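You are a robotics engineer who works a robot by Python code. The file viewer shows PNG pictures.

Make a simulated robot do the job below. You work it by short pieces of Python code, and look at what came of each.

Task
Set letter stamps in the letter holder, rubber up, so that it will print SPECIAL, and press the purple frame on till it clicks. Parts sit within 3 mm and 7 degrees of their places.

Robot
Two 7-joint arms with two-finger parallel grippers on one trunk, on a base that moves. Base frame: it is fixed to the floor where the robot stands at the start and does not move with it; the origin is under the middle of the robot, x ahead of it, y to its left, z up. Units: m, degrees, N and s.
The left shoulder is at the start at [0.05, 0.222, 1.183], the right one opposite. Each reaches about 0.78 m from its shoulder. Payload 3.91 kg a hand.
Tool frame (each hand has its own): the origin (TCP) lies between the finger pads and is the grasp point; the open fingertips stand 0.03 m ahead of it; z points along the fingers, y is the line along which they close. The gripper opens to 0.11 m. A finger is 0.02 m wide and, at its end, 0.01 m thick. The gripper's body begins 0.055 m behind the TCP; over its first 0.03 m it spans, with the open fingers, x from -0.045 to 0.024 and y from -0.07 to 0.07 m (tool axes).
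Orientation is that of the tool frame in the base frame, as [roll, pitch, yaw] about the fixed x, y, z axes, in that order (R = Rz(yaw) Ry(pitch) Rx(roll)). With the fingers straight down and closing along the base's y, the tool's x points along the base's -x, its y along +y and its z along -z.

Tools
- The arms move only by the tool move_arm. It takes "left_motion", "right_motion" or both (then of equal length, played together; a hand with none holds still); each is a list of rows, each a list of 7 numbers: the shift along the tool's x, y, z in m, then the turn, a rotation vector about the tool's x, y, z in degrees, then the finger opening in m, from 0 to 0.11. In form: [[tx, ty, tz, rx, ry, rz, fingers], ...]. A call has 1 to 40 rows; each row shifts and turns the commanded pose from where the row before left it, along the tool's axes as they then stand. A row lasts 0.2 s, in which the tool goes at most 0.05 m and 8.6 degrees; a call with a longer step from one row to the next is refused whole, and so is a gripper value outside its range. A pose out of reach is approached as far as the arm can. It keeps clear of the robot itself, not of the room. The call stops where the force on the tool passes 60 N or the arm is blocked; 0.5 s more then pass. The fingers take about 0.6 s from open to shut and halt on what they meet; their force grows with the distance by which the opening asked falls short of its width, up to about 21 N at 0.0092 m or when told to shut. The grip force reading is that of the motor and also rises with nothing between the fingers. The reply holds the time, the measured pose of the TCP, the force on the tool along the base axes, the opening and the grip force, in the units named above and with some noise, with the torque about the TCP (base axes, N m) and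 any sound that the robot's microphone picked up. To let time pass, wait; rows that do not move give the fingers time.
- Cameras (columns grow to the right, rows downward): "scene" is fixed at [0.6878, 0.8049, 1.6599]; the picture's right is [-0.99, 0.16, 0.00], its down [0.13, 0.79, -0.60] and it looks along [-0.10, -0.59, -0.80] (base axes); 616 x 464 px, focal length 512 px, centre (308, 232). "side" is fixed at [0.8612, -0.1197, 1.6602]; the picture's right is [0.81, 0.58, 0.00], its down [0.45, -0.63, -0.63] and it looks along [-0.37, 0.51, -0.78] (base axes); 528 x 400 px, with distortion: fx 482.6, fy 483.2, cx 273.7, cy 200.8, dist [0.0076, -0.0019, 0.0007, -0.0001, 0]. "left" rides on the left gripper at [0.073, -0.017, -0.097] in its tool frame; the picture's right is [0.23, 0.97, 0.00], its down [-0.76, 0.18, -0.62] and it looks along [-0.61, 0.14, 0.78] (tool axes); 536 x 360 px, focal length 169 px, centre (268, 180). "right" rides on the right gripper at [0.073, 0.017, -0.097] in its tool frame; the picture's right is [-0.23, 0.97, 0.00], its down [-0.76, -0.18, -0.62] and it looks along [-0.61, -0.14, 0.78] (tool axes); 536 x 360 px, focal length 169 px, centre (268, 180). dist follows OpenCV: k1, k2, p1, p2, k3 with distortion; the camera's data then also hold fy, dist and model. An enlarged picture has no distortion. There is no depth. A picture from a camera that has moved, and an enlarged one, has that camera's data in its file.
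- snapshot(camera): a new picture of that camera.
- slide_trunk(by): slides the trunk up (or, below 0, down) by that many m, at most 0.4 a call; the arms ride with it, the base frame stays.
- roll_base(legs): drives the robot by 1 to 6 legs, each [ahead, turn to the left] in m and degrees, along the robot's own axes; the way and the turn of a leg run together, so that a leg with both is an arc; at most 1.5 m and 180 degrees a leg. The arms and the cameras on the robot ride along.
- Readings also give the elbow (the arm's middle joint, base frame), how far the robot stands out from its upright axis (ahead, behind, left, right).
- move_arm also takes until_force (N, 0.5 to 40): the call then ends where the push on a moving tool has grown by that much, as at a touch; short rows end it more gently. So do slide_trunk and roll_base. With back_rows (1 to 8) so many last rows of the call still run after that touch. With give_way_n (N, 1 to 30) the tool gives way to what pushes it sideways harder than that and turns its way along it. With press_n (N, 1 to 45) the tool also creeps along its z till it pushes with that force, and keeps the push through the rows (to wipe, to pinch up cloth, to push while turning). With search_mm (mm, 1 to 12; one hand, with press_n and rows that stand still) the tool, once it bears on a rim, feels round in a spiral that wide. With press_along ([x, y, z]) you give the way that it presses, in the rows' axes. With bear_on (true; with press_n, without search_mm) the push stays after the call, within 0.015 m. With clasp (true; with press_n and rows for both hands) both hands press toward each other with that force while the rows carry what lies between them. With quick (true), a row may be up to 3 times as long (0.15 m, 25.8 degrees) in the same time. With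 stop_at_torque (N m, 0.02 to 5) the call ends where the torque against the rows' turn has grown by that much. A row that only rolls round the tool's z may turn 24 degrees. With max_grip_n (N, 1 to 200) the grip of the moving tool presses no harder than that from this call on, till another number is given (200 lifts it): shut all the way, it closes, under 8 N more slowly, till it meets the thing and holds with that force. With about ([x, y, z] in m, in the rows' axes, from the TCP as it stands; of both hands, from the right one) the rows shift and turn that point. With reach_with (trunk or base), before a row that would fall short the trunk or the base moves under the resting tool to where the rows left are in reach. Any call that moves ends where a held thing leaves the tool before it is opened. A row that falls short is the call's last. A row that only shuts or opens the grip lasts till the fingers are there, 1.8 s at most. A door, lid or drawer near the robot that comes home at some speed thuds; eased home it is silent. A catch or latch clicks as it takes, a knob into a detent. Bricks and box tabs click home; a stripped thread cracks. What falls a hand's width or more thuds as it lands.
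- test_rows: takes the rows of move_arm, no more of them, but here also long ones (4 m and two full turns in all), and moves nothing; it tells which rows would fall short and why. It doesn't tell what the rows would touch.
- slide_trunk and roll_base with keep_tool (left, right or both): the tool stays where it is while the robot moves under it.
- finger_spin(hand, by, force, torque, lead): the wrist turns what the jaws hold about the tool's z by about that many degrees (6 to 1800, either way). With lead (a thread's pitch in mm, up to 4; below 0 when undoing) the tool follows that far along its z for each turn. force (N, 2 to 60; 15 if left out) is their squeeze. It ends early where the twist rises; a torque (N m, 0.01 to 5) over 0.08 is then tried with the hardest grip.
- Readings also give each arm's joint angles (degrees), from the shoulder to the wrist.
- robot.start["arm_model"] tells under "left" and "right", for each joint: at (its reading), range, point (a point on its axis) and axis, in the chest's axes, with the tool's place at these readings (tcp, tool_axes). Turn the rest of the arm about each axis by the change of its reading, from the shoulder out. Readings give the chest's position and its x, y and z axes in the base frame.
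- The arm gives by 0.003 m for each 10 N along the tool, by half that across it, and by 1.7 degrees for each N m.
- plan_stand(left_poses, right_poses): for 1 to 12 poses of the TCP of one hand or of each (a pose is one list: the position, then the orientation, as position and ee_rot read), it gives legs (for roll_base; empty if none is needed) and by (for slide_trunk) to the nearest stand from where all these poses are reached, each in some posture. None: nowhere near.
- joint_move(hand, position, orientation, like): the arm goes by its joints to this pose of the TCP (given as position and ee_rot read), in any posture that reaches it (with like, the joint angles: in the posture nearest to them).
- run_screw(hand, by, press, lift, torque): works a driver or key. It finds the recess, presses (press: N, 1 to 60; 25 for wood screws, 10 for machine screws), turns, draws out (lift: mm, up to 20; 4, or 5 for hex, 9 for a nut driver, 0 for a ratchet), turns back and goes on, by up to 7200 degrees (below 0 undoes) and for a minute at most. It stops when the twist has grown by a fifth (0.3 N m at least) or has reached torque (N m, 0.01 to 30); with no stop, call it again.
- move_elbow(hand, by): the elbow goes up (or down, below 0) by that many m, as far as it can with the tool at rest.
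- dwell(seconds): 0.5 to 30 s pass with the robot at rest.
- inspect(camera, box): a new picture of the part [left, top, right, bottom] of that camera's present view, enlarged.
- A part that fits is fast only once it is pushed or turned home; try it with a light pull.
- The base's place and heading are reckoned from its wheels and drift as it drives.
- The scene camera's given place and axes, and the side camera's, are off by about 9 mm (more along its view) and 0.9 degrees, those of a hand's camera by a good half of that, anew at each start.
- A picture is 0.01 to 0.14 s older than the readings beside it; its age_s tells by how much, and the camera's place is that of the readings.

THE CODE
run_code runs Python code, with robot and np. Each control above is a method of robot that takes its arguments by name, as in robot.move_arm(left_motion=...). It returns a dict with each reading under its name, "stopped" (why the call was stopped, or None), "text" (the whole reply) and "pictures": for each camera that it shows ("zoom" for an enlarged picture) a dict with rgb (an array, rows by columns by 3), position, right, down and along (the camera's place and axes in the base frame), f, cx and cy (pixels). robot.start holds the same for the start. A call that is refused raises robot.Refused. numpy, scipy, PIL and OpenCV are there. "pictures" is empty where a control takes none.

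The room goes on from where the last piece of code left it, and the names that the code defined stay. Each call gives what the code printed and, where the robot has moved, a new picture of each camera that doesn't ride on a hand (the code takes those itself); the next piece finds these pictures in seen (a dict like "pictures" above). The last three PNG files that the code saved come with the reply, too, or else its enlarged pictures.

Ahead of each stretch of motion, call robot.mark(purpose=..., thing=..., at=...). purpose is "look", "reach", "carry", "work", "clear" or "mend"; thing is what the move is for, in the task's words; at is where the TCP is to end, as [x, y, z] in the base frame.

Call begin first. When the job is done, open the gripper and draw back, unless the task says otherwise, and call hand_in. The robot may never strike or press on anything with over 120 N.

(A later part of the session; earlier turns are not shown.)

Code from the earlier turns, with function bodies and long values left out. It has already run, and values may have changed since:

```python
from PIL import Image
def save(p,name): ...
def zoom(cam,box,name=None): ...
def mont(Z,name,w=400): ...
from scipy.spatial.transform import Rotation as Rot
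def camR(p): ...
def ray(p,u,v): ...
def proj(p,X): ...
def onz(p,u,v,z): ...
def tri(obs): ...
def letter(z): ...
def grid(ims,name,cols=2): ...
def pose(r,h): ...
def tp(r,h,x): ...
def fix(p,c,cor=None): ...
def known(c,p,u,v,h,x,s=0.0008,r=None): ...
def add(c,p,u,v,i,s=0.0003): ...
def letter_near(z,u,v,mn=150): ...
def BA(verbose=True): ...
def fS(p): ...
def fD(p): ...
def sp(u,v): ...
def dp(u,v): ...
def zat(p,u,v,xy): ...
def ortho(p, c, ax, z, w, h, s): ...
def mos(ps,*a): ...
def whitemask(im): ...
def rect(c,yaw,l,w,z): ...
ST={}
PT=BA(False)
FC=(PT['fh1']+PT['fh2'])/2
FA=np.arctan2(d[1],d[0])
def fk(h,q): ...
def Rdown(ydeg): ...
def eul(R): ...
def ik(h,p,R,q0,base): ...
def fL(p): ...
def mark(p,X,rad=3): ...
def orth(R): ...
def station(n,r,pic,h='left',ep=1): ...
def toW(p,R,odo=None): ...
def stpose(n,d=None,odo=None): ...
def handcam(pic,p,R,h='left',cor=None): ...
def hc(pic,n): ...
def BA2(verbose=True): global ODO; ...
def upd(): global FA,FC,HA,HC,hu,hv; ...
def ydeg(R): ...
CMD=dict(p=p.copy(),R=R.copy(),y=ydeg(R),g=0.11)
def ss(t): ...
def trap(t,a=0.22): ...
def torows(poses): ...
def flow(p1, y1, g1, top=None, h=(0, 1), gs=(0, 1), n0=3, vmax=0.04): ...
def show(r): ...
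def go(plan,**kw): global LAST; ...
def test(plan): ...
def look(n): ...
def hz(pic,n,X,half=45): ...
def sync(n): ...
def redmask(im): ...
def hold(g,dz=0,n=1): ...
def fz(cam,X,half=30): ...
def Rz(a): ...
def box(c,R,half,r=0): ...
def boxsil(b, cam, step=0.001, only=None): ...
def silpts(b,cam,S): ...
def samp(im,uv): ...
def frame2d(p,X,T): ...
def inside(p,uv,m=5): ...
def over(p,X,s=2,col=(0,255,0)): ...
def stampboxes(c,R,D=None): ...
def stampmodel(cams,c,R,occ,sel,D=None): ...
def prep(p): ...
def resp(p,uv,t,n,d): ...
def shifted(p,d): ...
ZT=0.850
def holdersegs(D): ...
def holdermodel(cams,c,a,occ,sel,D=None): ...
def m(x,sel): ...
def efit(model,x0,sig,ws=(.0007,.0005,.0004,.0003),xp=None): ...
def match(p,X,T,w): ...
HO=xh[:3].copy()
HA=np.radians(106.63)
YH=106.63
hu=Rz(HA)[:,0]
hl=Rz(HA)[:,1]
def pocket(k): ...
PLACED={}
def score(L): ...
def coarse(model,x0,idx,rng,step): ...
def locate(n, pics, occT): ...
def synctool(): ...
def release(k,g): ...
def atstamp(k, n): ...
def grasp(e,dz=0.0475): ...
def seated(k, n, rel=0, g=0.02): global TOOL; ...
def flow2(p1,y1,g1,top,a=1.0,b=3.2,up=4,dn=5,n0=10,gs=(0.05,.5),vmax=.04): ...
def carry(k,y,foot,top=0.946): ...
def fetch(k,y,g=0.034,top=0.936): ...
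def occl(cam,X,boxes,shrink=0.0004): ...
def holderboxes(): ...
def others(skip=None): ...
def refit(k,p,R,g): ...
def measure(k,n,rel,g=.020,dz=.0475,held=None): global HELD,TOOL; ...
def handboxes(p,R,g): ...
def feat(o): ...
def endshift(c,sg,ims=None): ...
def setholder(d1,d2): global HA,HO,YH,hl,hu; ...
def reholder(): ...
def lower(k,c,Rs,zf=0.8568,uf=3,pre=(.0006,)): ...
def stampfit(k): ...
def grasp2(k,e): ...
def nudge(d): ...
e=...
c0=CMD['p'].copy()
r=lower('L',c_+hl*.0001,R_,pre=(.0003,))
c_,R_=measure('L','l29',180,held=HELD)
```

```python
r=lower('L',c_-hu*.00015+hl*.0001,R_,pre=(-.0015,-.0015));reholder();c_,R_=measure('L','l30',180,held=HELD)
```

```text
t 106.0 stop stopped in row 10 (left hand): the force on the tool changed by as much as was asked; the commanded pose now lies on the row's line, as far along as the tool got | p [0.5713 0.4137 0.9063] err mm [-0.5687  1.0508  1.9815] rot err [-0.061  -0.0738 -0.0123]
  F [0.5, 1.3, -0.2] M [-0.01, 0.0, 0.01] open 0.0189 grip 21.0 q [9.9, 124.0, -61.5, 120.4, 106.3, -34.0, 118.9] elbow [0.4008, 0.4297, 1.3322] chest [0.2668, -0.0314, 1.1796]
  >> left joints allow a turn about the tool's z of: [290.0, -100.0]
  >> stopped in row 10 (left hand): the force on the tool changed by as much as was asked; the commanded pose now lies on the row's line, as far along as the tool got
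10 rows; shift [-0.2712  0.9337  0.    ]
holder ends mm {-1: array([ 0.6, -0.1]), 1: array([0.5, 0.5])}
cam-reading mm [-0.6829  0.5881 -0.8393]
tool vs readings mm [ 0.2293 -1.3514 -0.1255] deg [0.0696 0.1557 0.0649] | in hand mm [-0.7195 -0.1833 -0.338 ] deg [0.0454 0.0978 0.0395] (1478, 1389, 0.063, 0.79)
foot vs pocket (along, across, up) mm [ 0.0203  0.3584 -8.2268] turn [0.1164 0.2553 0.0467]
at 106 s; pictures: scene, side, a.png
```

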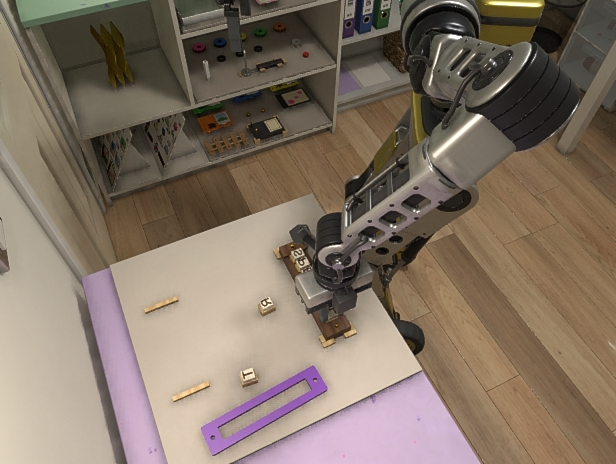

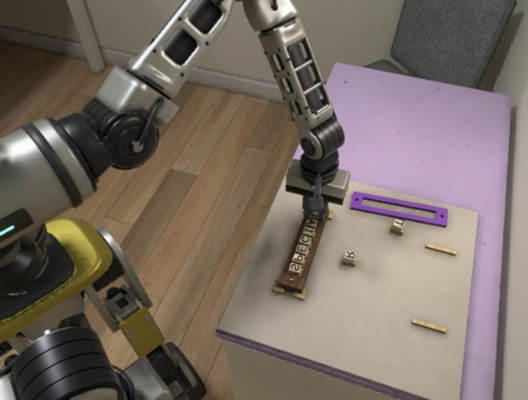

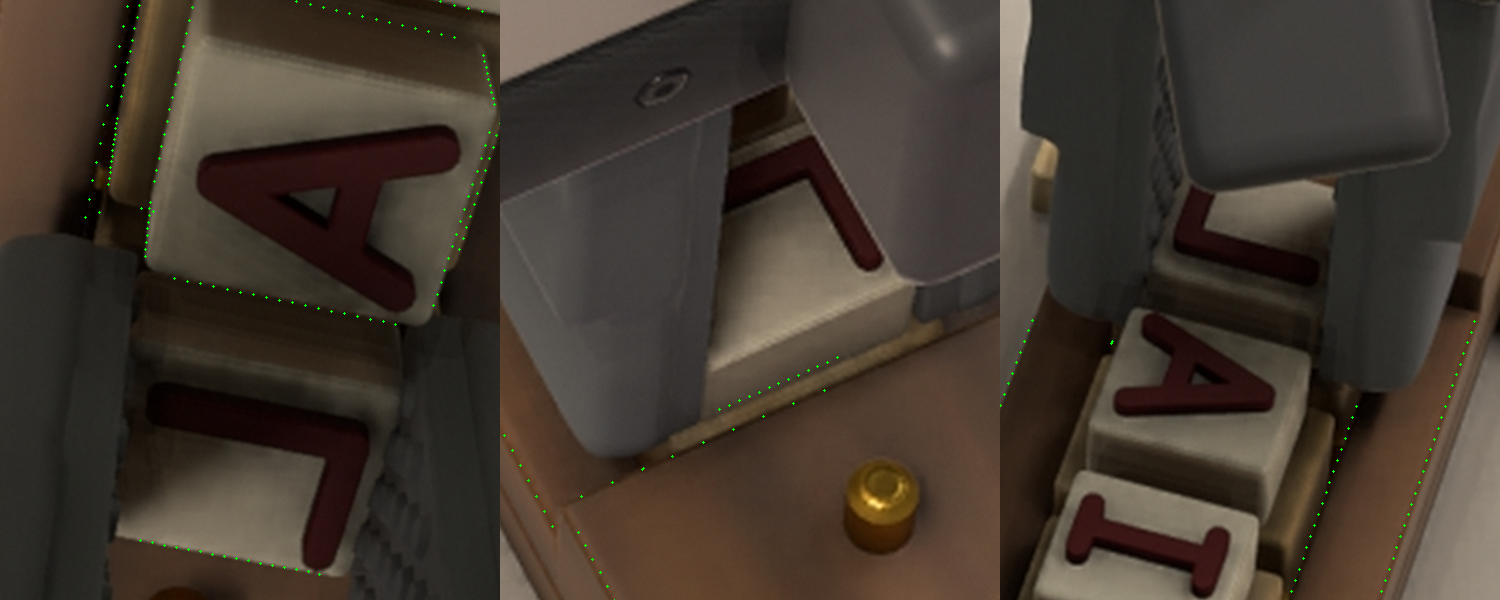

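```python
FD=np.array([.100,.023,.077,.01085,.089,.0036]) # half length, half width, window halves, hole place, hole radius
def framesegs(D):
    X=[];T=[]
    def seg(a,b,n):
        a=np.array(a);b=np.array(b);X.append(a+(b-a)*np.linspace(0,1,n)[:,None]);T.append(np.tile((b-a)/np.linalg.norm(b-a),(n,1)))
    for sg in(-1,1):
        seg([-.095,sg*D[1],0],[.095,sg*D[1],0],110);seg([sg*D[0],-.019,0],[sg*D[0],.019,0],30)
        seg([-.075,sg*D[3],0],[.075,sg*D[3],0],100);seg([sg*D[2],-.009,0],[sg*D[2],.009,0],18)
        a=np.arange(28)*2*np.pi/28;X.append(np.c_[sg*D[4]+D[5]*np.cos(a),D[5]*np.sin(a),0*a]);T.append(np.c_[-np.sin(a),np.cos(a),0*a])
    return np.concatenate(X),np.concatenate(T)
def framemodel(cams,c,R,occ,sel,D=None):
    X,T=framesegs(FD if D is None else D);X=c+X@R.T;T=T@R.T
    if sel is None: sel=[~occl(p['position'],X,occ)&inside(p,proj(p,X)) for p in cams]
    return [(p,X[v],T[v]) for p,v in zip(cams,sel) if v.any()],sel
fu=Rz(FA)[:,0]
cams=[f(fz(c,FC+fu*s,32)) for c,f in(('scene',fS),('side',fD)) for s in(-.075,.075)]
def m(x,sel): return framemodel(cams,x[:3],Rz(x[3]),handboxes(*TOOL,.02),sel,x[4:])
x,sd,q,Ls=efit(m,np.r_[FC,FA,FD],[.001]*3+[.01]+[.0005]*6,ws=(.0005,.0004,.0003));print(x[:3],(x[:3]-FC)*1000,np.degrees(x[3]),x[4:]*1000,q)
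FO=x[:3].copy();FA=x[3];FD=x[4:].copy();fu=Rz(FA)[:,0];fn=Rz(FA)[:,1]
ST['T']=np.r_[PT['T'][:2]-[.002,0],np.radians(7)];xT=stampfit('T');print('T in frame axes',Rz(FA).T@(xT[:3]-FO)*1000)
grid([over(p,X,1) for p,X,T in Ls],'a.png',2)
ZFG=ZT+0.0018+0.03
release('L',0.030)
pl=flow2([*(FO+fn*.001)[:2],0.915],np.degrees(FA)+90,0.056,0.936,a=0,b=1.5,up=2,dn=4);t=test(pl)
if 'every row' in t['text']:
    robot.mark(purpose='reach',thing='purple frame',at=[*map(float,FO[:2]),float(ZFG)]);r=go(pl)
```

```text
[0.6969 0.5478 0.858 ] [ 0.0109  0.034  -0.1028] 21.239499850911272 [99.7609 22.9498 76.8348 10.803  88.8158  3.5127] (920, 920, 0.031, 0.98)
T [-0.5863 -0.4504] 10.664301018106501 (340, 326, 0.043, 0.83)
T in frame axes [  2.1149 -54.9819  -7.8524]
t 107.4 stop None | p [0.5701 0.4145 0.9214] err mm [-1.0847  1.8625 -0.3548] rot err [-0.0227 -0.0718  0.0435]
  F [0.0, 0.7, 0.2] M [0.02, 0.0, -0.01] open 0.0301 grip 0.1 q [12.0, 126.5, -61.7, 121.4, 109.0, -35.8, 116.7] elbow [0.3936, 0.4249, 1.3424] chest [0.2666, -0.0316, 1.1796]
  >> left joints allow a turn about the tool's z of: [290.0, -100.0]
14 rows: every row is in reach
t 110.4 stop None | p [0.6976 0.5505 0.9156] err mm [1.0966 1.7403 0.6   ] rot err [-0.057  -0.1294  0.0131]
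  F [0.2, -0.2, 0.1] M [0.01, 0.01, 0.02] open 0.0558 grip 0.0 q [22.6, 95.6, -46.2, 68.9, 104.1, -70.0, 7.2] elbow [0.4327, 0.4653, 1.1996] chest [0.2667, -0.0314, 1.1796]
  >> left joints allow a turn about the tool's z of: [180.0, -160.0]
at 110 s; pictures: scene, side, a.png
```

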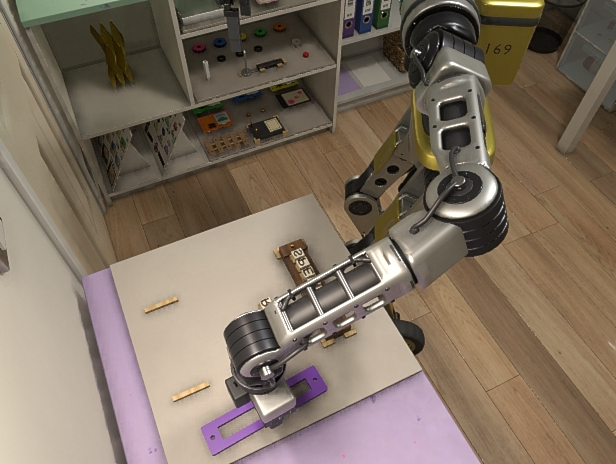

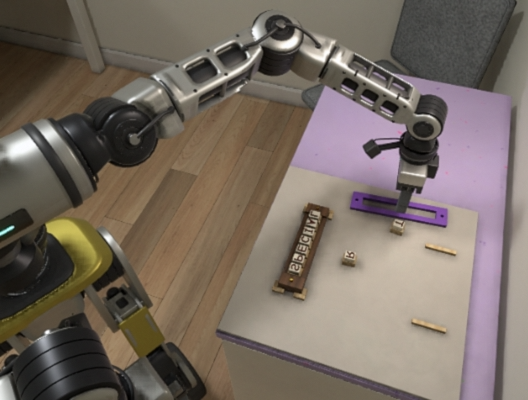

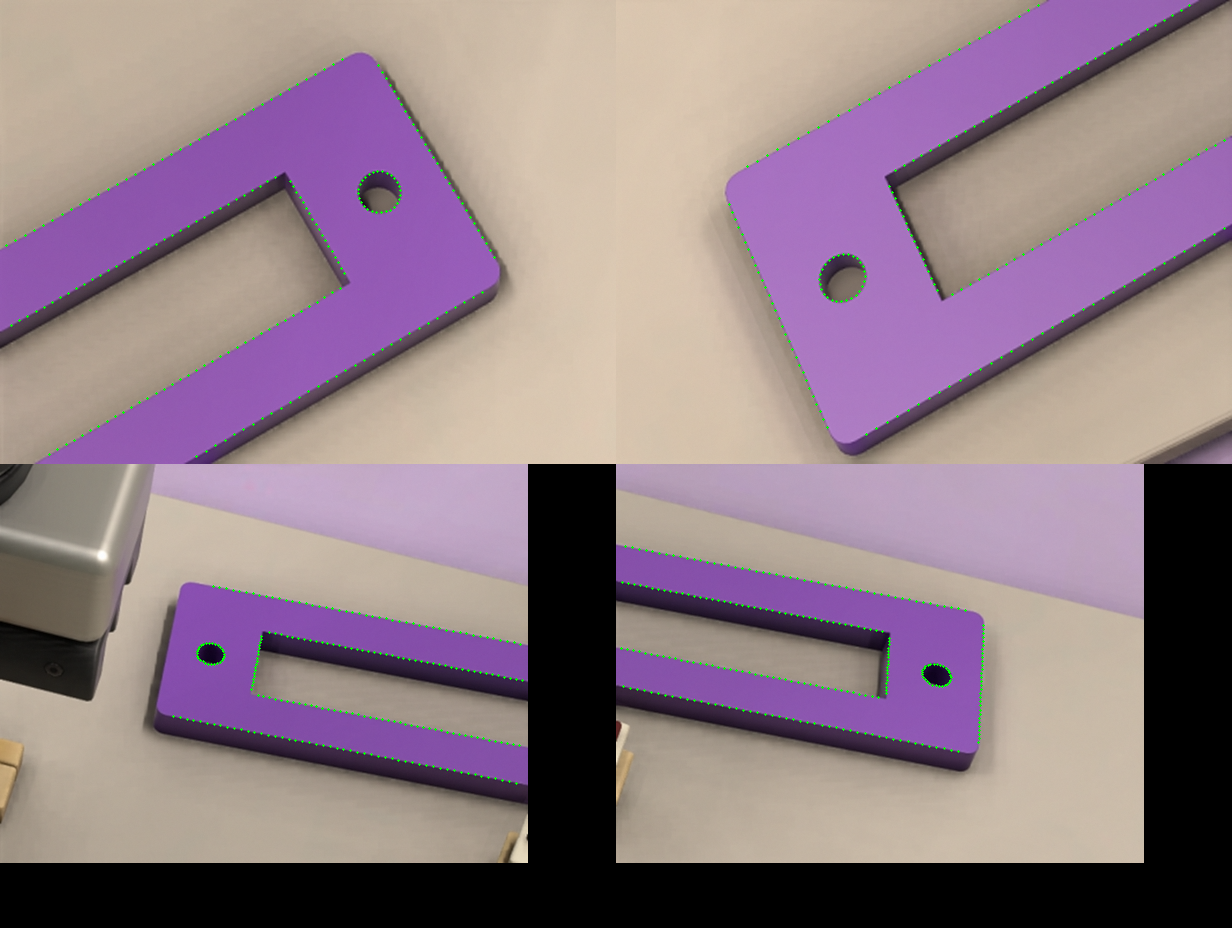

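```python
def toolbyframe(n,c,Rf,g):
    global TOOL
    pic=look(n);p0,R0=stpose(n);cam=hc(pic,n);pics=[]
    for s in(-.08,-.03,.03,.08):
        X=c+Rf[:,0]*s;uv=proj(cam,X)[0]
        if 0<uv[0]<536 and 0<uv[1]<215: pics.append(hz(pic,n,X,60))
    for z in pics: prep(z)
    def tl(x): return p0+x[:3],Rot.from_rotvec(x[3:6]).as_matrix()@R0
    def m(x,sel): p,R=tl(x);return framemodel([handcam(z,p,R) for z in pics],c,Rf,handboxes(p,R,g) if sel is None else None,sel)
    x=coarse(m,np.zeros(6),[0,1],[.0024,.0024],.0004);x,sd,q,Ls=efit(m,x,[.001]*3+[.002]*3,ws=(.0006,.0004,.0003,.0003),xp=np.zeros(6))
    p,R=TOOL=tl(x);print('tool vs readings',x[:3]*1000,np.degrees(x[3:]),q);print('tool in frame axes mm',Rf.T@(p-c)*1000,'turn',Rot.from_matrix(R@Rdown(np.degrees(FA)+90).T).as_rotvec(degrees=True))
    grid([over(p_,X,1) for p_,X,T in Ls],'a.png',2)
toolbyframe('l31',FO,Rz(FA),.056)
reholder()
for k in PLACED: refit(k,*TOOL,.056)
Image.fromarray(mos([fD(fz('side',HO+hu*s,36)) for s in(-.06,0,.06)],HO,HA+np.pi,0.885,0.22,0.06,5000)).save('b.png')
```

```text
cam-reading mm [-0.3267  0.004  -1.461 ]
tool vs readings [-1.4404 -0.5067  0.924 ] [ 0.0376 -0.0729  0.0091] (823, 784, 0.039, 0.91)
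tool in frame axes mm [-0.0247  2.3363 57.7443] turn [ 0.0025 -0.2525  0.0427]
holder ends mm {-1: array([ 0.5, -0.1]), 1: None}
C seat mm [ 0.1555  0.3661 -8.5184] turn -0.23 (192, 150, 0.077, 0.77)
S seat mm [ 0.5195  0.3856 -8.5952] turn -0.05 (206, 200, 0.068, 0.78)
P seat mm [ 0.2806  0.265  -8.4508] turn -0.12 (190, 170, 0.068, 0.83)
E seat mm [ 0.2742  0.0414 -8.4911] turn -0.07 (186, 166, 0.065, 0.84)
I seat mm [ 0.1495 -0.3565 -8.4961] turn -0.08 (195, 122, 0.073, 0.77)
A seat mm [ 0.5196  0.2843 -8.4765] turn -0.55 (193, 116, 0.089, 0.8)
L seat mm [ 0.4093  0.3007 -8.5192] turn -0.39 (208, 118, 0.083, 0.81)
at 110 s; pictures: a.png, b.png
```

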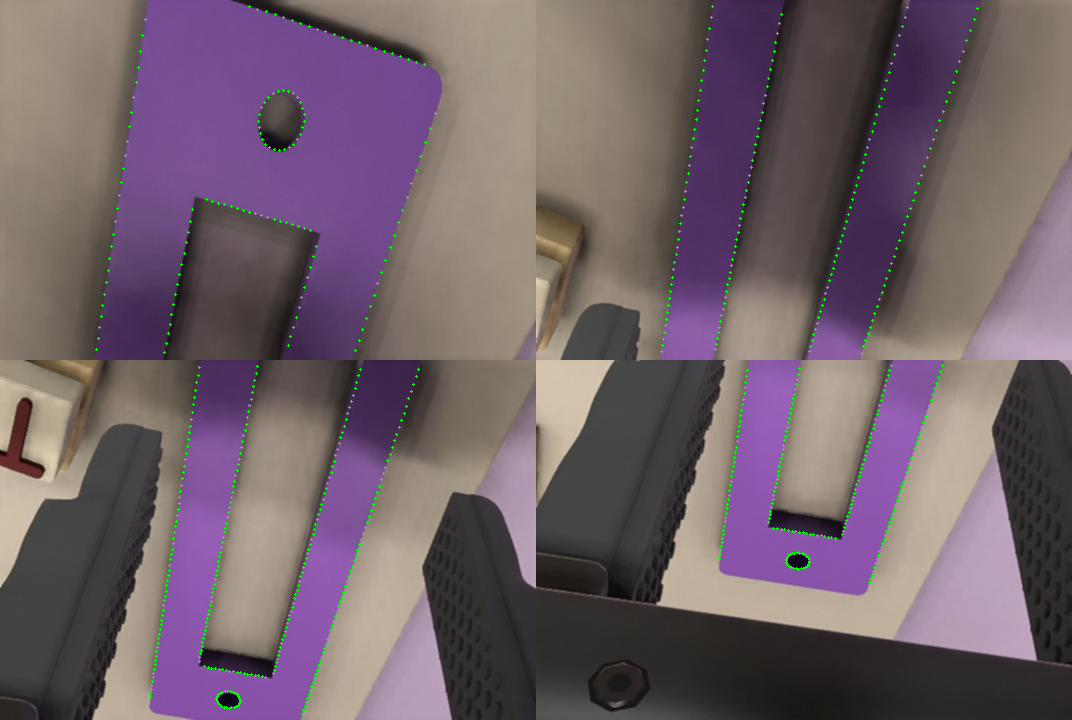

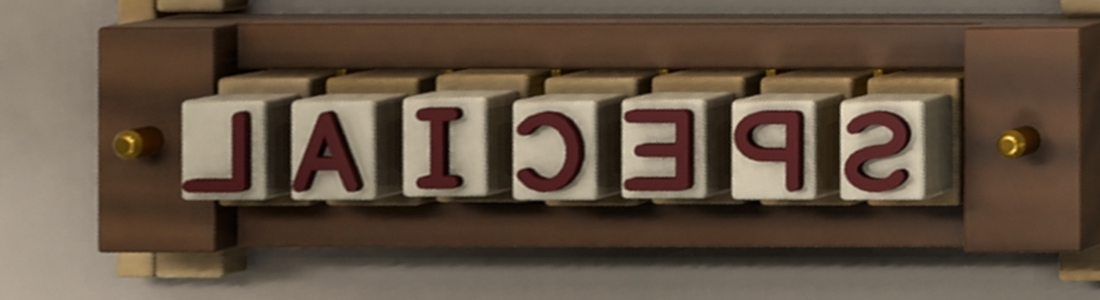

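```python
synctool();p=CMD['p'];y=np.degrees(FA)+90;R=Rdown(y);q=np.r_[(FO+fn*.001)[:2],ZT+.002+.03]
ps=[(np.r_[(p+(q-p)*min(1,i/2))[:2],p[2]+(q[2]-p[2])*ss(i/5)],R,.056) for i in range(1,6)]+[(q-fn*.0008,R,.053),(q-fn*.0008,R,0.0)]
r=go((ps,y))
toolbyframe('l32',FO,Rz(FA),.046)
```

```text
t 112.8 stop None | p [0.6983 0.5479 0.8835] err mm [ 1.4911 -0.1182  1.5   ] rot err [-0.     -0.      0.1132]
  F [0.5, -0.4, -0.3] M [0.02, -0.02, 0.02] open 0.0451 grip 20.9 q [21.4, 92.1, -47.4, 67.2, 102.7, -66.8, 7.5] elbow [0.4405, 0.4633, 1.1826] chest [0.2668, -0.0314, 1.1796]
  >> left joints allow a turn about the tool's z of: [180.0, -160.0]
cam-reading mm [-0.7454  1.0646 -0.7659]
tool vs readings [-1.1115 -0.6194 -0.2522] [ 0.0208 -0.0319 -0.0278] (399, 392, 0.042, 0.99)
tool in frame axes mm [-0.0642  0.007  24.8156] turn [ 0.0252 -0.137   0.1132]
at 113 s; pictures: scene, side, a.png
```

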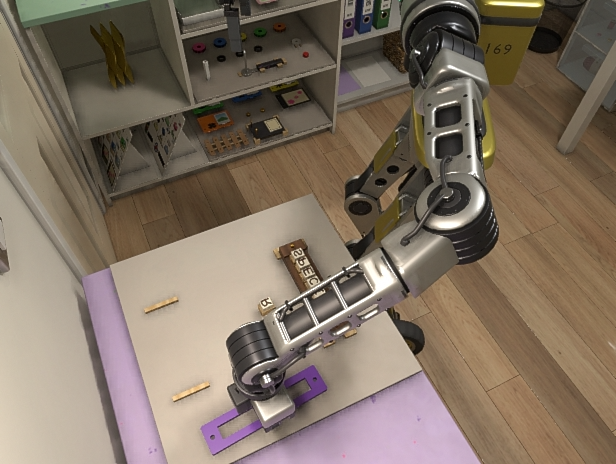

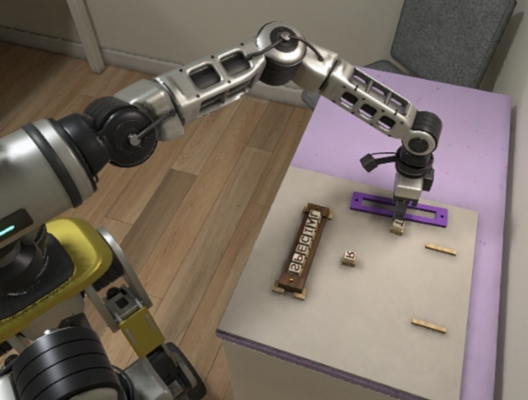

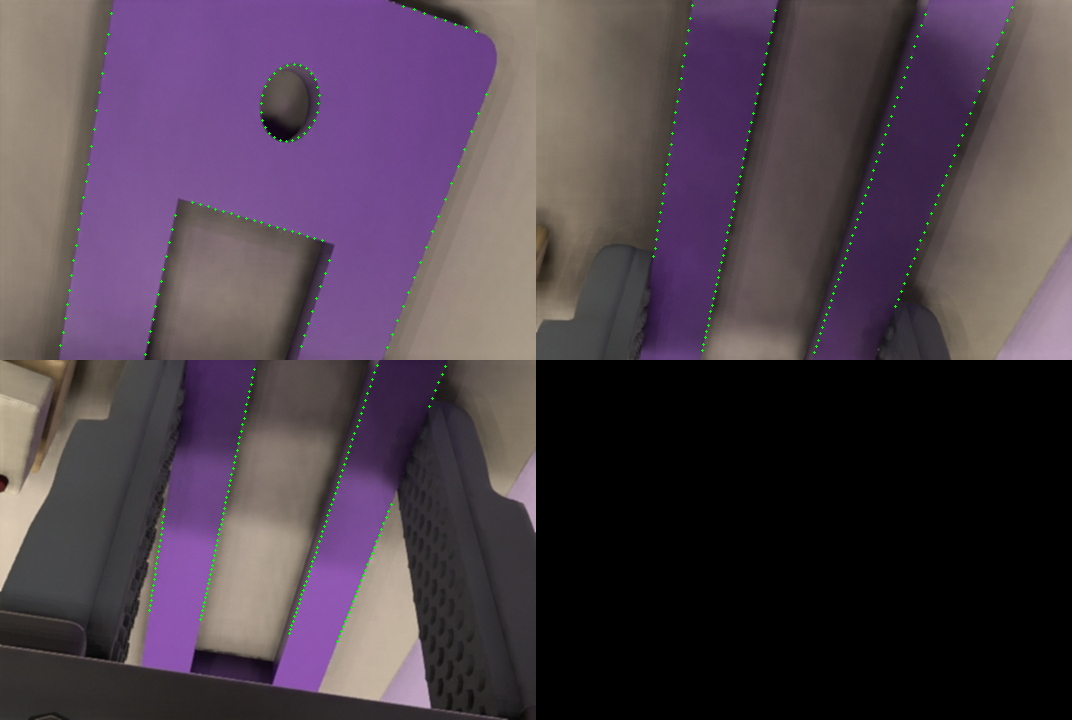

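```python
synctool();HF=(TOOL[1].T@(FO-TOOL[0]),TOOL[1].T@Rz(FA));print(HF[0]*1000)
ps,y=flow2([*(HO+hl*.0001)[:2],0.8892+.0328],YH+90,0.0,0.945,a=2.4,b=1.5,up=4,dn=4,n0=16);ps.append(ps[-1]);t=test((ps,y))
if 'every row' in t['text']:
    robot.mark(purpose='carry',thing='purple frame',at=[*map(float,HO[:2]),0.9059]);r=go((ps,y))
def fmeasure(n,g=.046):
    global TOOL,FR
    pic=look(n);p0,R0=stpose(n);c0=p0+R0@HF[0];Rf0=R0@HF[1];cam=hc(pic,n);pics=[]
    for s in(-.08,-.045,0,.04):
        X=c0+hu*s;uv=proj(cam,X)[0]
        if -20<uv[1]<215: pics.append(hz(pic,n,X,60))
    fx=[fS(fz('scene',HO+hu*.08+[0,0,.02],32)),fD(fz('side',HO-hu*.08+[0,0,.02],30)),fS(fz('scene',HO-hu*.08+[0,0,.02],32)),fD(fz('side',HO+hu*.08+[0,0,.02],30))]
    for z in pics+fx: prep(z)
    def tl(x): return p0+x[:3],Rot.from_rotvec(x[3:6]).as_matrix()@R0
    def fp(x): p,R=tl(x);return p+R@(HF[0]+x[6:9]),R@Rot.from_rotvec(x[9:12]).as_matrix()@HF[1]
    def fboxes(c,R):
        B=[box(c+R@[0,s*.0169,-.004],R,[.1,.0061,.004]) for s in(-1,1)]+[box(c+R@[s*.0884,0,-.004],R,[.0116,.023,.004]) for s in(-1,1)]
        for b in B: b['s']=-.0007
        return B
    hb=holderboxes()
    def m(x,sel):
        p,R=tl(x);cams=[handcam(z,p,R) for z in pics];new=sel is None;sel={} if new else sel;L=[];H=B=[]
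        if new: H=handboxes(p,R,g);B=fboxes(*fp(x))
        l,sel['f']=framemodel(cams+fx,*fp(x),H+others() if new else None,sel.get('f'));L+=l
        l,sel['h']=holdermodel(cams,HO,HA,H+others()+B if new else None,sel.get('h'));L+=l
        for q in PLACED:
            l,sel[q]=stampmodel(cams,*PLACED[q],H+others(q)+B+hb if new else None,sel.get(q));L+=l
        return L,sel
    x=coarse(m,np.zeros(12),[0,1],[.002,.002],.0004);x=coarse(m,x,[0,1,2],[.0004,.0004,.0012],.0004)
    x,sd,q,Ls=efit(m,x,[.001]*3+[.002]*3+[.0004,.0002,.0004,.003,.015,.002],ws=(.0008,.0005,.0004,.0003,.0003),xp=np.zeros(12))
    p,R=TOOL=tl(x);c,Rf=FR=fp(x);RH=Rz(HA)
    print('tool vs readings',x[:3]*1000,np.degrees(x[3:6]),'slip',x[6:9]*1000,np.degrees(x[9:]),q)
    for s in(-1,0,1): print(' hole' if s else ' mid ',s,'underside vs block top (along, across, up) mm',RH.T@(c+Rf@[s*np.sign(Rf[:,0]@hu)*.0888,0,-.008]-HO-hu*s*.0888-[0,0,.0063])*1000)
    ims=[]
    for f in [handcam(pics[0],p,R),handcam(pics[2],p,R)]+fx[:2]:
        X=[l[1] for l in Ls if l[0]['rgb'] is f['rgb']];ims.append(over(f,np.concatenate(X) if X else np.zeros((1,3)),1))
    grid(ims,'a.png',2)
fmeasure('l33')
```

```text
[-0.005   0.0042 24.8157]
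17 rows: every row is in reach
t 116.3 stop None | p [0.5904 0.3489 0.9207] err mm [-0.0131 -1.2207 -1.3   ] rot err [-0.2203  0.0382 -0.1707]
  F [-0.6, -0.6, -1.4] M [0.0, -0.01, -0.01] open 0.0451 grip 20.9 q [11.5, 120.2, -50.1, 127.8, 96.0, -44.3, 137.9] elbow [0.4048, 0.4379, 1.3177] chest [0.2668, -0.0313, 1.1801]
  >> left joints allow a turn about the tool's z of: [310.0, -80.0]
cam-reading mm [ 0.7973 -0.0217  0.3989]
tool vs readings [ 0.3264 -0.0731  0.9775] [ 0.1431 -0.2025  0.0196] slip [-0.1514  0.0142 -0.4397] [ 0.0872 -0.0198 -0.0231] (1623, 1562, 0.06, 0.88)
 hole -1 underside vs block top (along, across, up) mm [-1.3833  0.1741 16.7499]
 mid  0 underside vs block top (along, across, up) mm [-1.385  -0.2505 16.3834]
 hole 1 underside vs block top (along, across, up) mm [-1.3868 -0.675  16.0169]
at 116 s; pictures: scene, side, a.png
```

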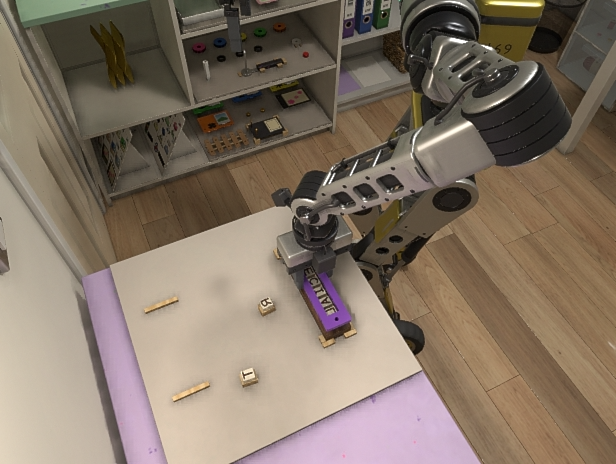

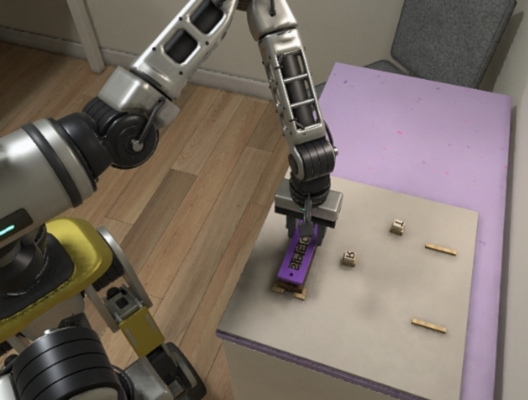

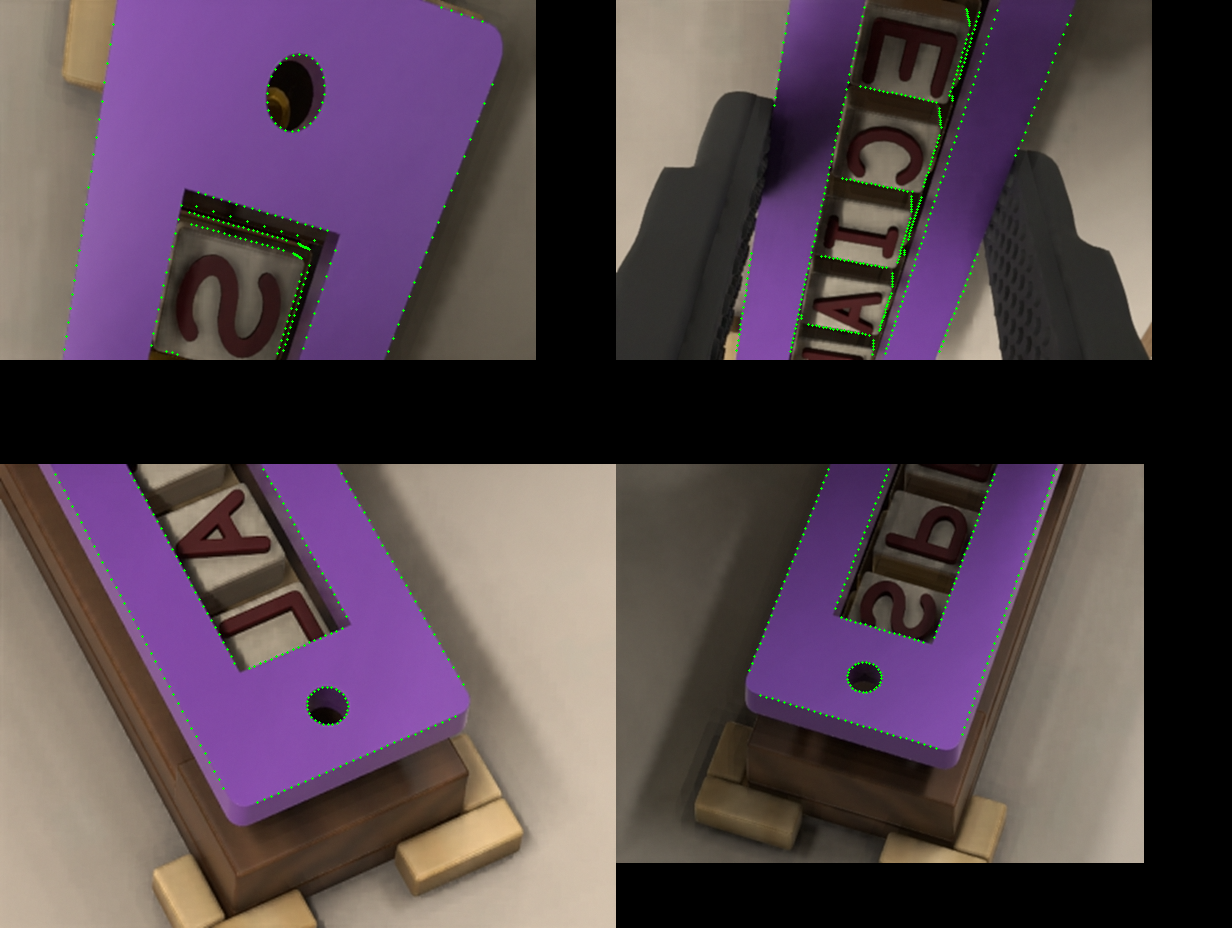

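```python
def falign(up,across=.0001,along=0):
    # tool pose that sets the frame level on the pegs' line, its underside so far above the block tops
    synctool();p,R=TOOL;c,Rf=FR;Rt=Rz(HA if Rf[:,0]@hu>0 else HA+np.pi);dR=Rt@Rf.T
    ct=HO+hl*across+hu*along+[0,0,.0063+.008+up];R1=dR@R;y=ydeg(R1);y+=360*round((CMD['y']-y)/360)
    return ct+dR@(p-c),R1,y
q,R1,y=falign(.0132);p=CMD['p']
r=go(([(np.r_[q[:2],(p[2]+q[2])/2],R1,0.),(q,R1,0.),(q,R1,0.)],y));fmeasure('l34')
```

```text
t 117.1 stop None | p [0.5911 0.3508 0.919 ] err mm [0.596  0.8593 0.307 ] rot err [-0.1719  0.5112 -0.2596]
  F [-0.6, -0.2, -0.5] M [0.01, 0.0, 0.03] open 0.0451 grip 21.0 q [11.1, 119.8, -50.3, 127.3, 95.9, -44.5, 137.6] elbow [0.4098, 0.4393, 1.3113] chest [0.2667, -0.0314, 1.1801]
  >> left joints allow a turn about the tool's z of: [310.0, -80.0]
cam-reading mm [-0.346   0.6632  0.3807]
tool vs readings [-0.7608 -0.5291 -0.2065] [ 0.1647 -0.0829  0.0167] slip [-0.0941  0.0547  0.0373] [ 0.0454  0.077  -0.0323] (1626, 1579, 0.05, 0.91)
 hole -1 underside vs block top (along, across, up) mm [ 0.7258  0.9621 13.0001]
 mid  0 underside vs block top (along, across, up) mm [ 0.7246  0.5071 13.0155]
 hole 1 underside vs block top (along, across, up) mm [ 0.7235  0.0521 13.0309]
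at 117 s; pictures: scene, side, a.png
```

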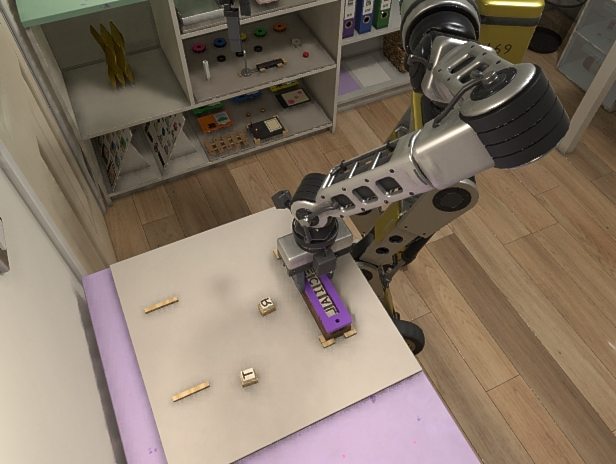

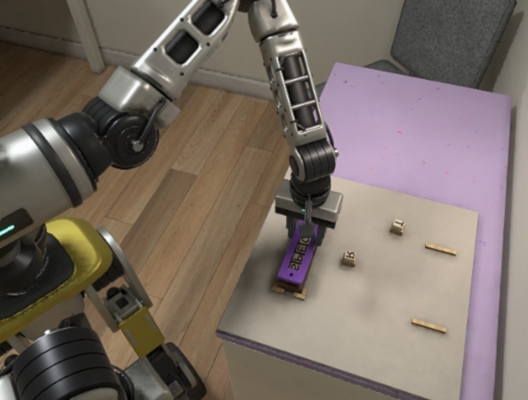

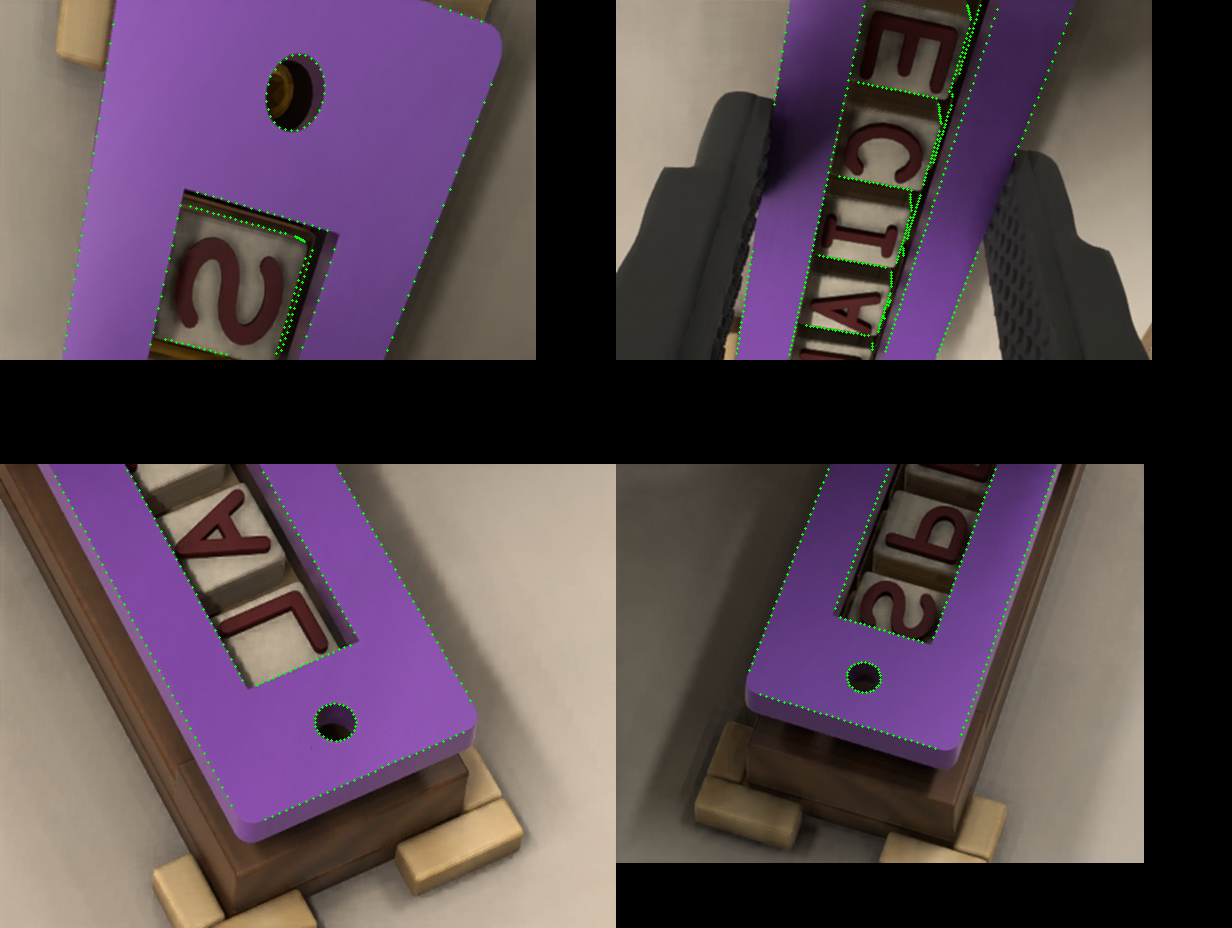

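```python
q,R1,y=falign(.0122,across=.00015,along=.0001)
r=go(([(q,R1,0.),(q,R1,0.)],y));fmeasure('l35')
```

```text
t 117.8 stop None | p [0.5885 0.3512 0.9173] err mm [-1.9424  1.1734 -0.8699] rot err [ 0.1173 -0.0887  0.2481]
  F [0.2, 0.1, -1.0] M [-0.01, -0.01, 0.02] open 0.0451 grip 21.0 q [10.8, 119.9, -50.5, 127.8, 94.4, -43.7, 139.5] elbow [0.4082, 0.4378, 1.3151] chest [0.2668, -0.0314, 1.1801]
  >> left joints allow a turn about the tool's z of: [310.0, -30.0]
cam-reading mm [1.2067 0.1474 0.3109]
tool vs readings [ 0.7031 -0.7905 -0.0068] [ 0.0388 -0.0478 -0.0488] slip [-0.1608  0.0286 -0.0821] [ 0.0568  0.2117 -0.0415] (1528, 1485, 0.049, 0.92)
 hole -1 underside vs block top (along, across, up) mm [ 0.8401  0.1215 11.6069]
 mid  0 underside vs block top (along, across, up) mm [ 0.8393  0.5052 11.5991]
 hole 1 underside vs block top (along, across, up) mm [ 0.8385  0.8888 11.5912]
at 118 s; pictures: scene, side, a.png
```

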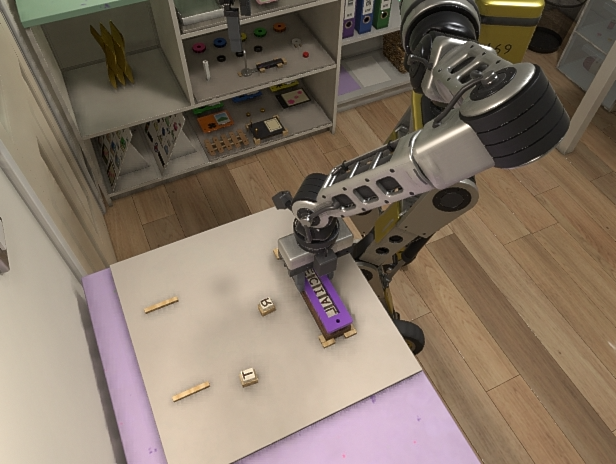

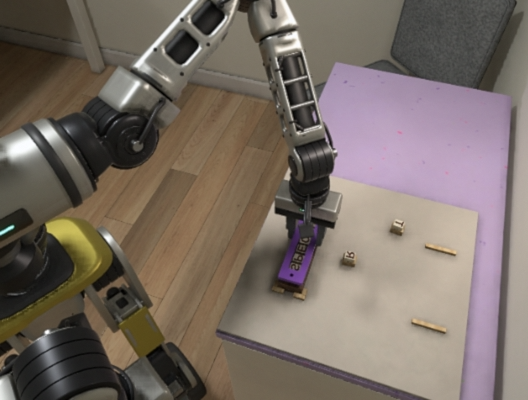

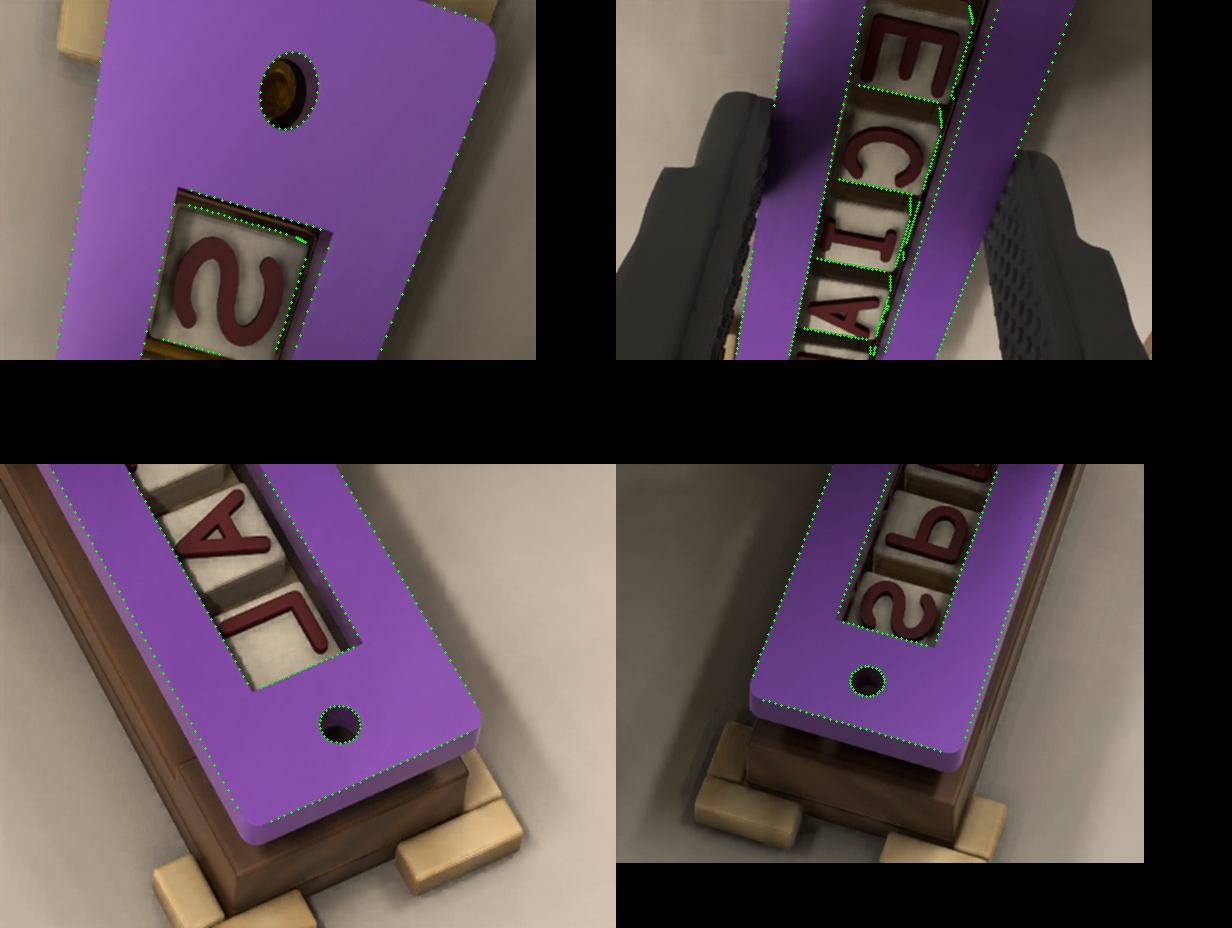

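```python
synctool();p,R=TOOL;d=-hu*.0006-hl*.00045;R1=Rz(np.radians(-.2))@R
zs=[0.0001]+list(np.arange(1,11)*.0013)
r=go(([(p+d-[0,0,z],R1,0.) for z in zs],CMD['y']-.2),until_force=4);fmeasure('l36')
```

```text
t 120.8 stop stopped in row 11 (left hand): the force on the tool changed by as much as was asked; the commanded pose now lies on the row's line, as far along as the tool got | p [0.5918 0.35   0.9052] err mm [ 1.3814 -0.0555  0.7513] rot err [-0.1803  0.1003  0.1098]
  F [-1.1, 0.7, 1.0] M [-0.07, -0.01, -0.03] open 0.0451 grip 21.1 q [9.5, 117.8, -50.4, 126.9, 92.1, -43.3, 140.9] elbow [0.4124, 0.4402, 1.3044] chest [0.2667, -0.0314, 1.18]
  >> left joints allow a turn about the tool's z of: [310.0, -30.0]
  >> heard: snap
  >> stopped in row 11 (left hand): the force on the tool changed by as much as was asked; the commanded pose now lies on the row's line, as far along as the tool got
cam-reading mm [-0.4839  0.4468 -0.1735]
tool vs readings [-0.9243 -0.2595  0.9554] [ 0.1316  0.0813 -0.1892] slip [ 0.0839 -0.0011 -0.1301] [-0.0374 -0.0599  0.0367] (1466, 1363, 0.069, 0.8)
 hole -1 underside vs block top (along, across, up) mm [-0.1425  0.1726 -0.0748]
 mid  0 underside vs block top (along, across, up) mm [-0.1434 -0.031   0.2656]
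 hole 1 underside vs block top (along, across, up) mm [-0.1443 -0.2346  0.6061]
at 121 s; pictures: scene, side, a.png
```

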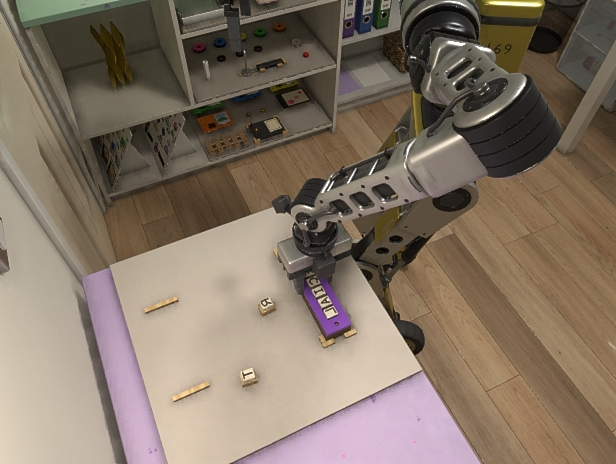

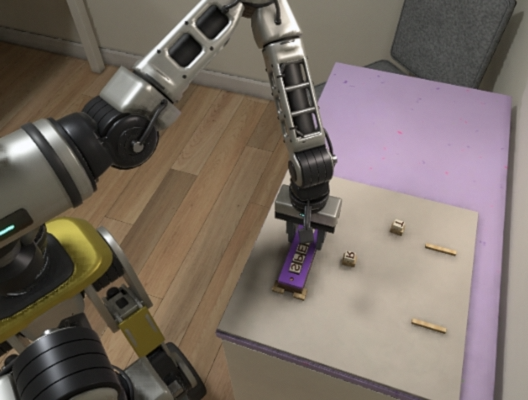

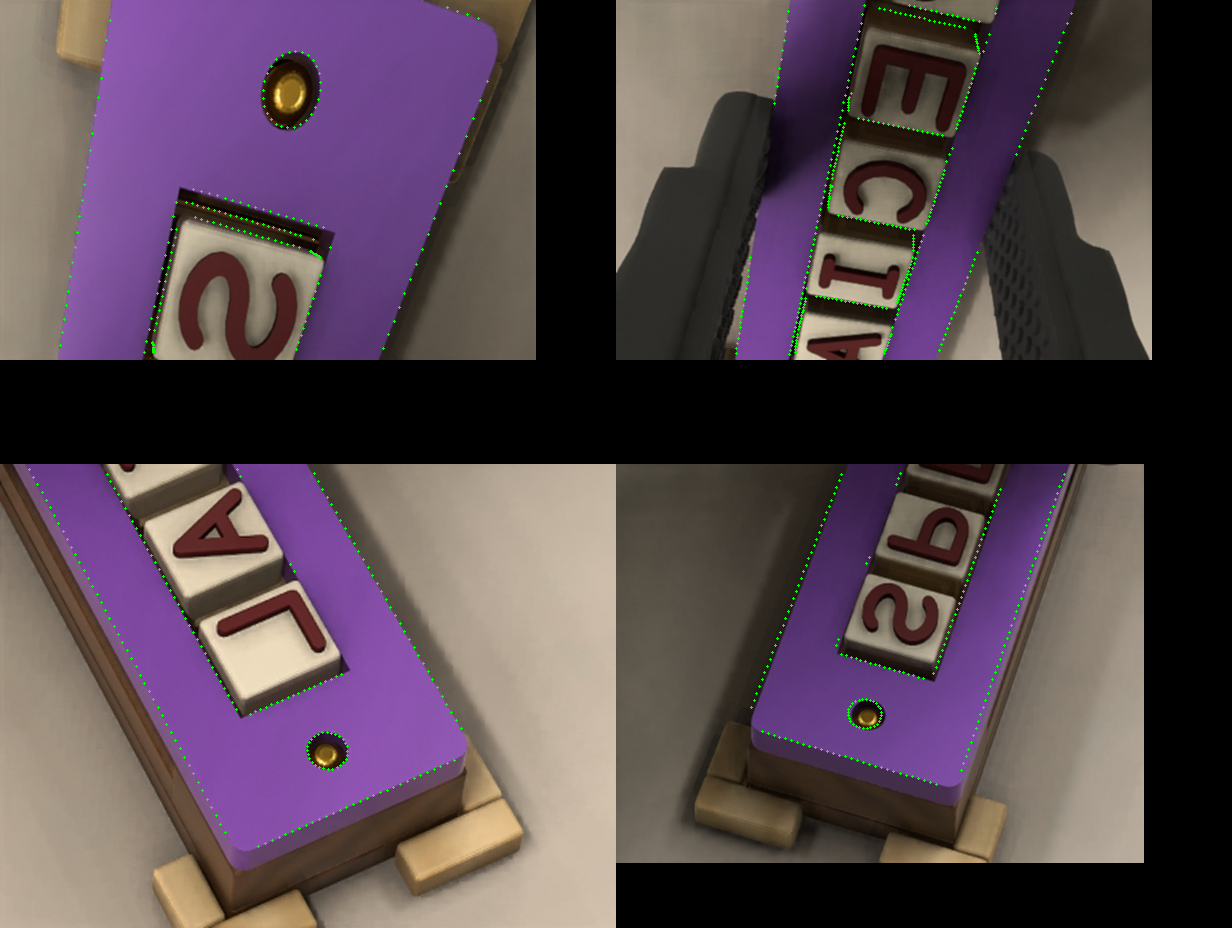

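```python
synctool();robot.mark(purpose='work',thing='purple frame',at=[*map(float,CMD['p'])])
r=go(hold(0.0,0,5),press_n=12);print(r['text'])
def gaps(name):
    ims=[fz('scene',HO+hu*.085+[0,0,.004],26)['rgb'],fz('side',HO-hu*.085+[0,0,.004],24)['rgb']];grid(ims,name);return ims
G0=gaps('b.png');fmeasure('l37')
```

```text
t 122.0 stop None | p [0.5918 0.3499 0.9052] err mm [ 1.1643 -0.0653 -0.8686] rot err [-0.0781 -0.0758  0.2109]
  F [-1.6, 1.2, 11.1] M [-0.14, 0.09, -0.06] open 0.0451 grip 20.9 q [9.4, 117.6, -50.2, 126.7, 92.0, -43.4, 140.9] elbow [0.4124, 0.4402, 1.3044] chest [0.2666, -0.0318, 1.1809]
  >> left joints allow a turn about the tool's z of: [310.0, -30.0]
clock: 122.0
left_position: [0.59, 0.3493, 0.9052]
left_ee_rot: [-180.0, 0.2, -72.6]
left_contact_force: [-1.6, 1.2, 11.1]
left_mean force: [-1.55, 1.32, 10.09]
left_moment: [-0.14, 0.09, -0.06]
left_opening: 0.0451
left_grip_force: 20.9
left_joint angles: [9.4, 117.6, -50.2, 126.7, 92.0, -43.4, 140.9]
left_elbow: [0.4124, 0.4402, 1.3044]
right_position: [0.6626, -0.1056, 1.1179]
right_ee_rot: [179.9, 0.1, 167.4]
right_contact_force: [-0.3, -0.7, -0.5]
right_mean force: [-0.1, 0.11, -0.17]
right_moment: [0.01, 0.03, 0.01]
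right_opening: 0.1101
right_grip_force: 0.0
right_joint angles: [96.3, 10.1, -73.5, 89.9, -83.5, 107.4, -98.3]
right_elbow: [0.5453, -0.357, 1.2175]
left joints allow a turn about the tool's z of: [310.0, -30.0]
trunk travel left (down, up): [-0.422, 0.06]
robot x, y, heading: [0.272, -0.0282, -12.5]
stands out: [0.448, 0.293, 0.556, 0.317]
chest position: [0.2666, -0.0318, 1.1809]
chest axes: [[0.9765, -0.2155, 0.0006], [0.2155, 0.9765, 0.0007], [-0.0007, -0.0005, 1.0]]
cam-reading mm [-0.4823  0.4603 -0.1981]
tool vs readings [-0.9426 -0.16    0.927 ] [ 0.1197  0.0788 -0.1894] slip [ 0.4024  0.0277 -0.0505] [-0.035   0.2326 -0.01  ] (1465, 1314, 0.067, 0.81)
 hole -1 underside vs block top (along, across, up) mm [-0.4794  0.1333  0.2251]
 mid  0 underside vs block top (along, across, up) mm [-0.4796  0.0064  0.1436]
 hole 1 underside vs block top (along, across, up) mm [-0.4797 -0.1206  0.0621]
at 122 s; pictures: scene, side, b.png, a.png
```

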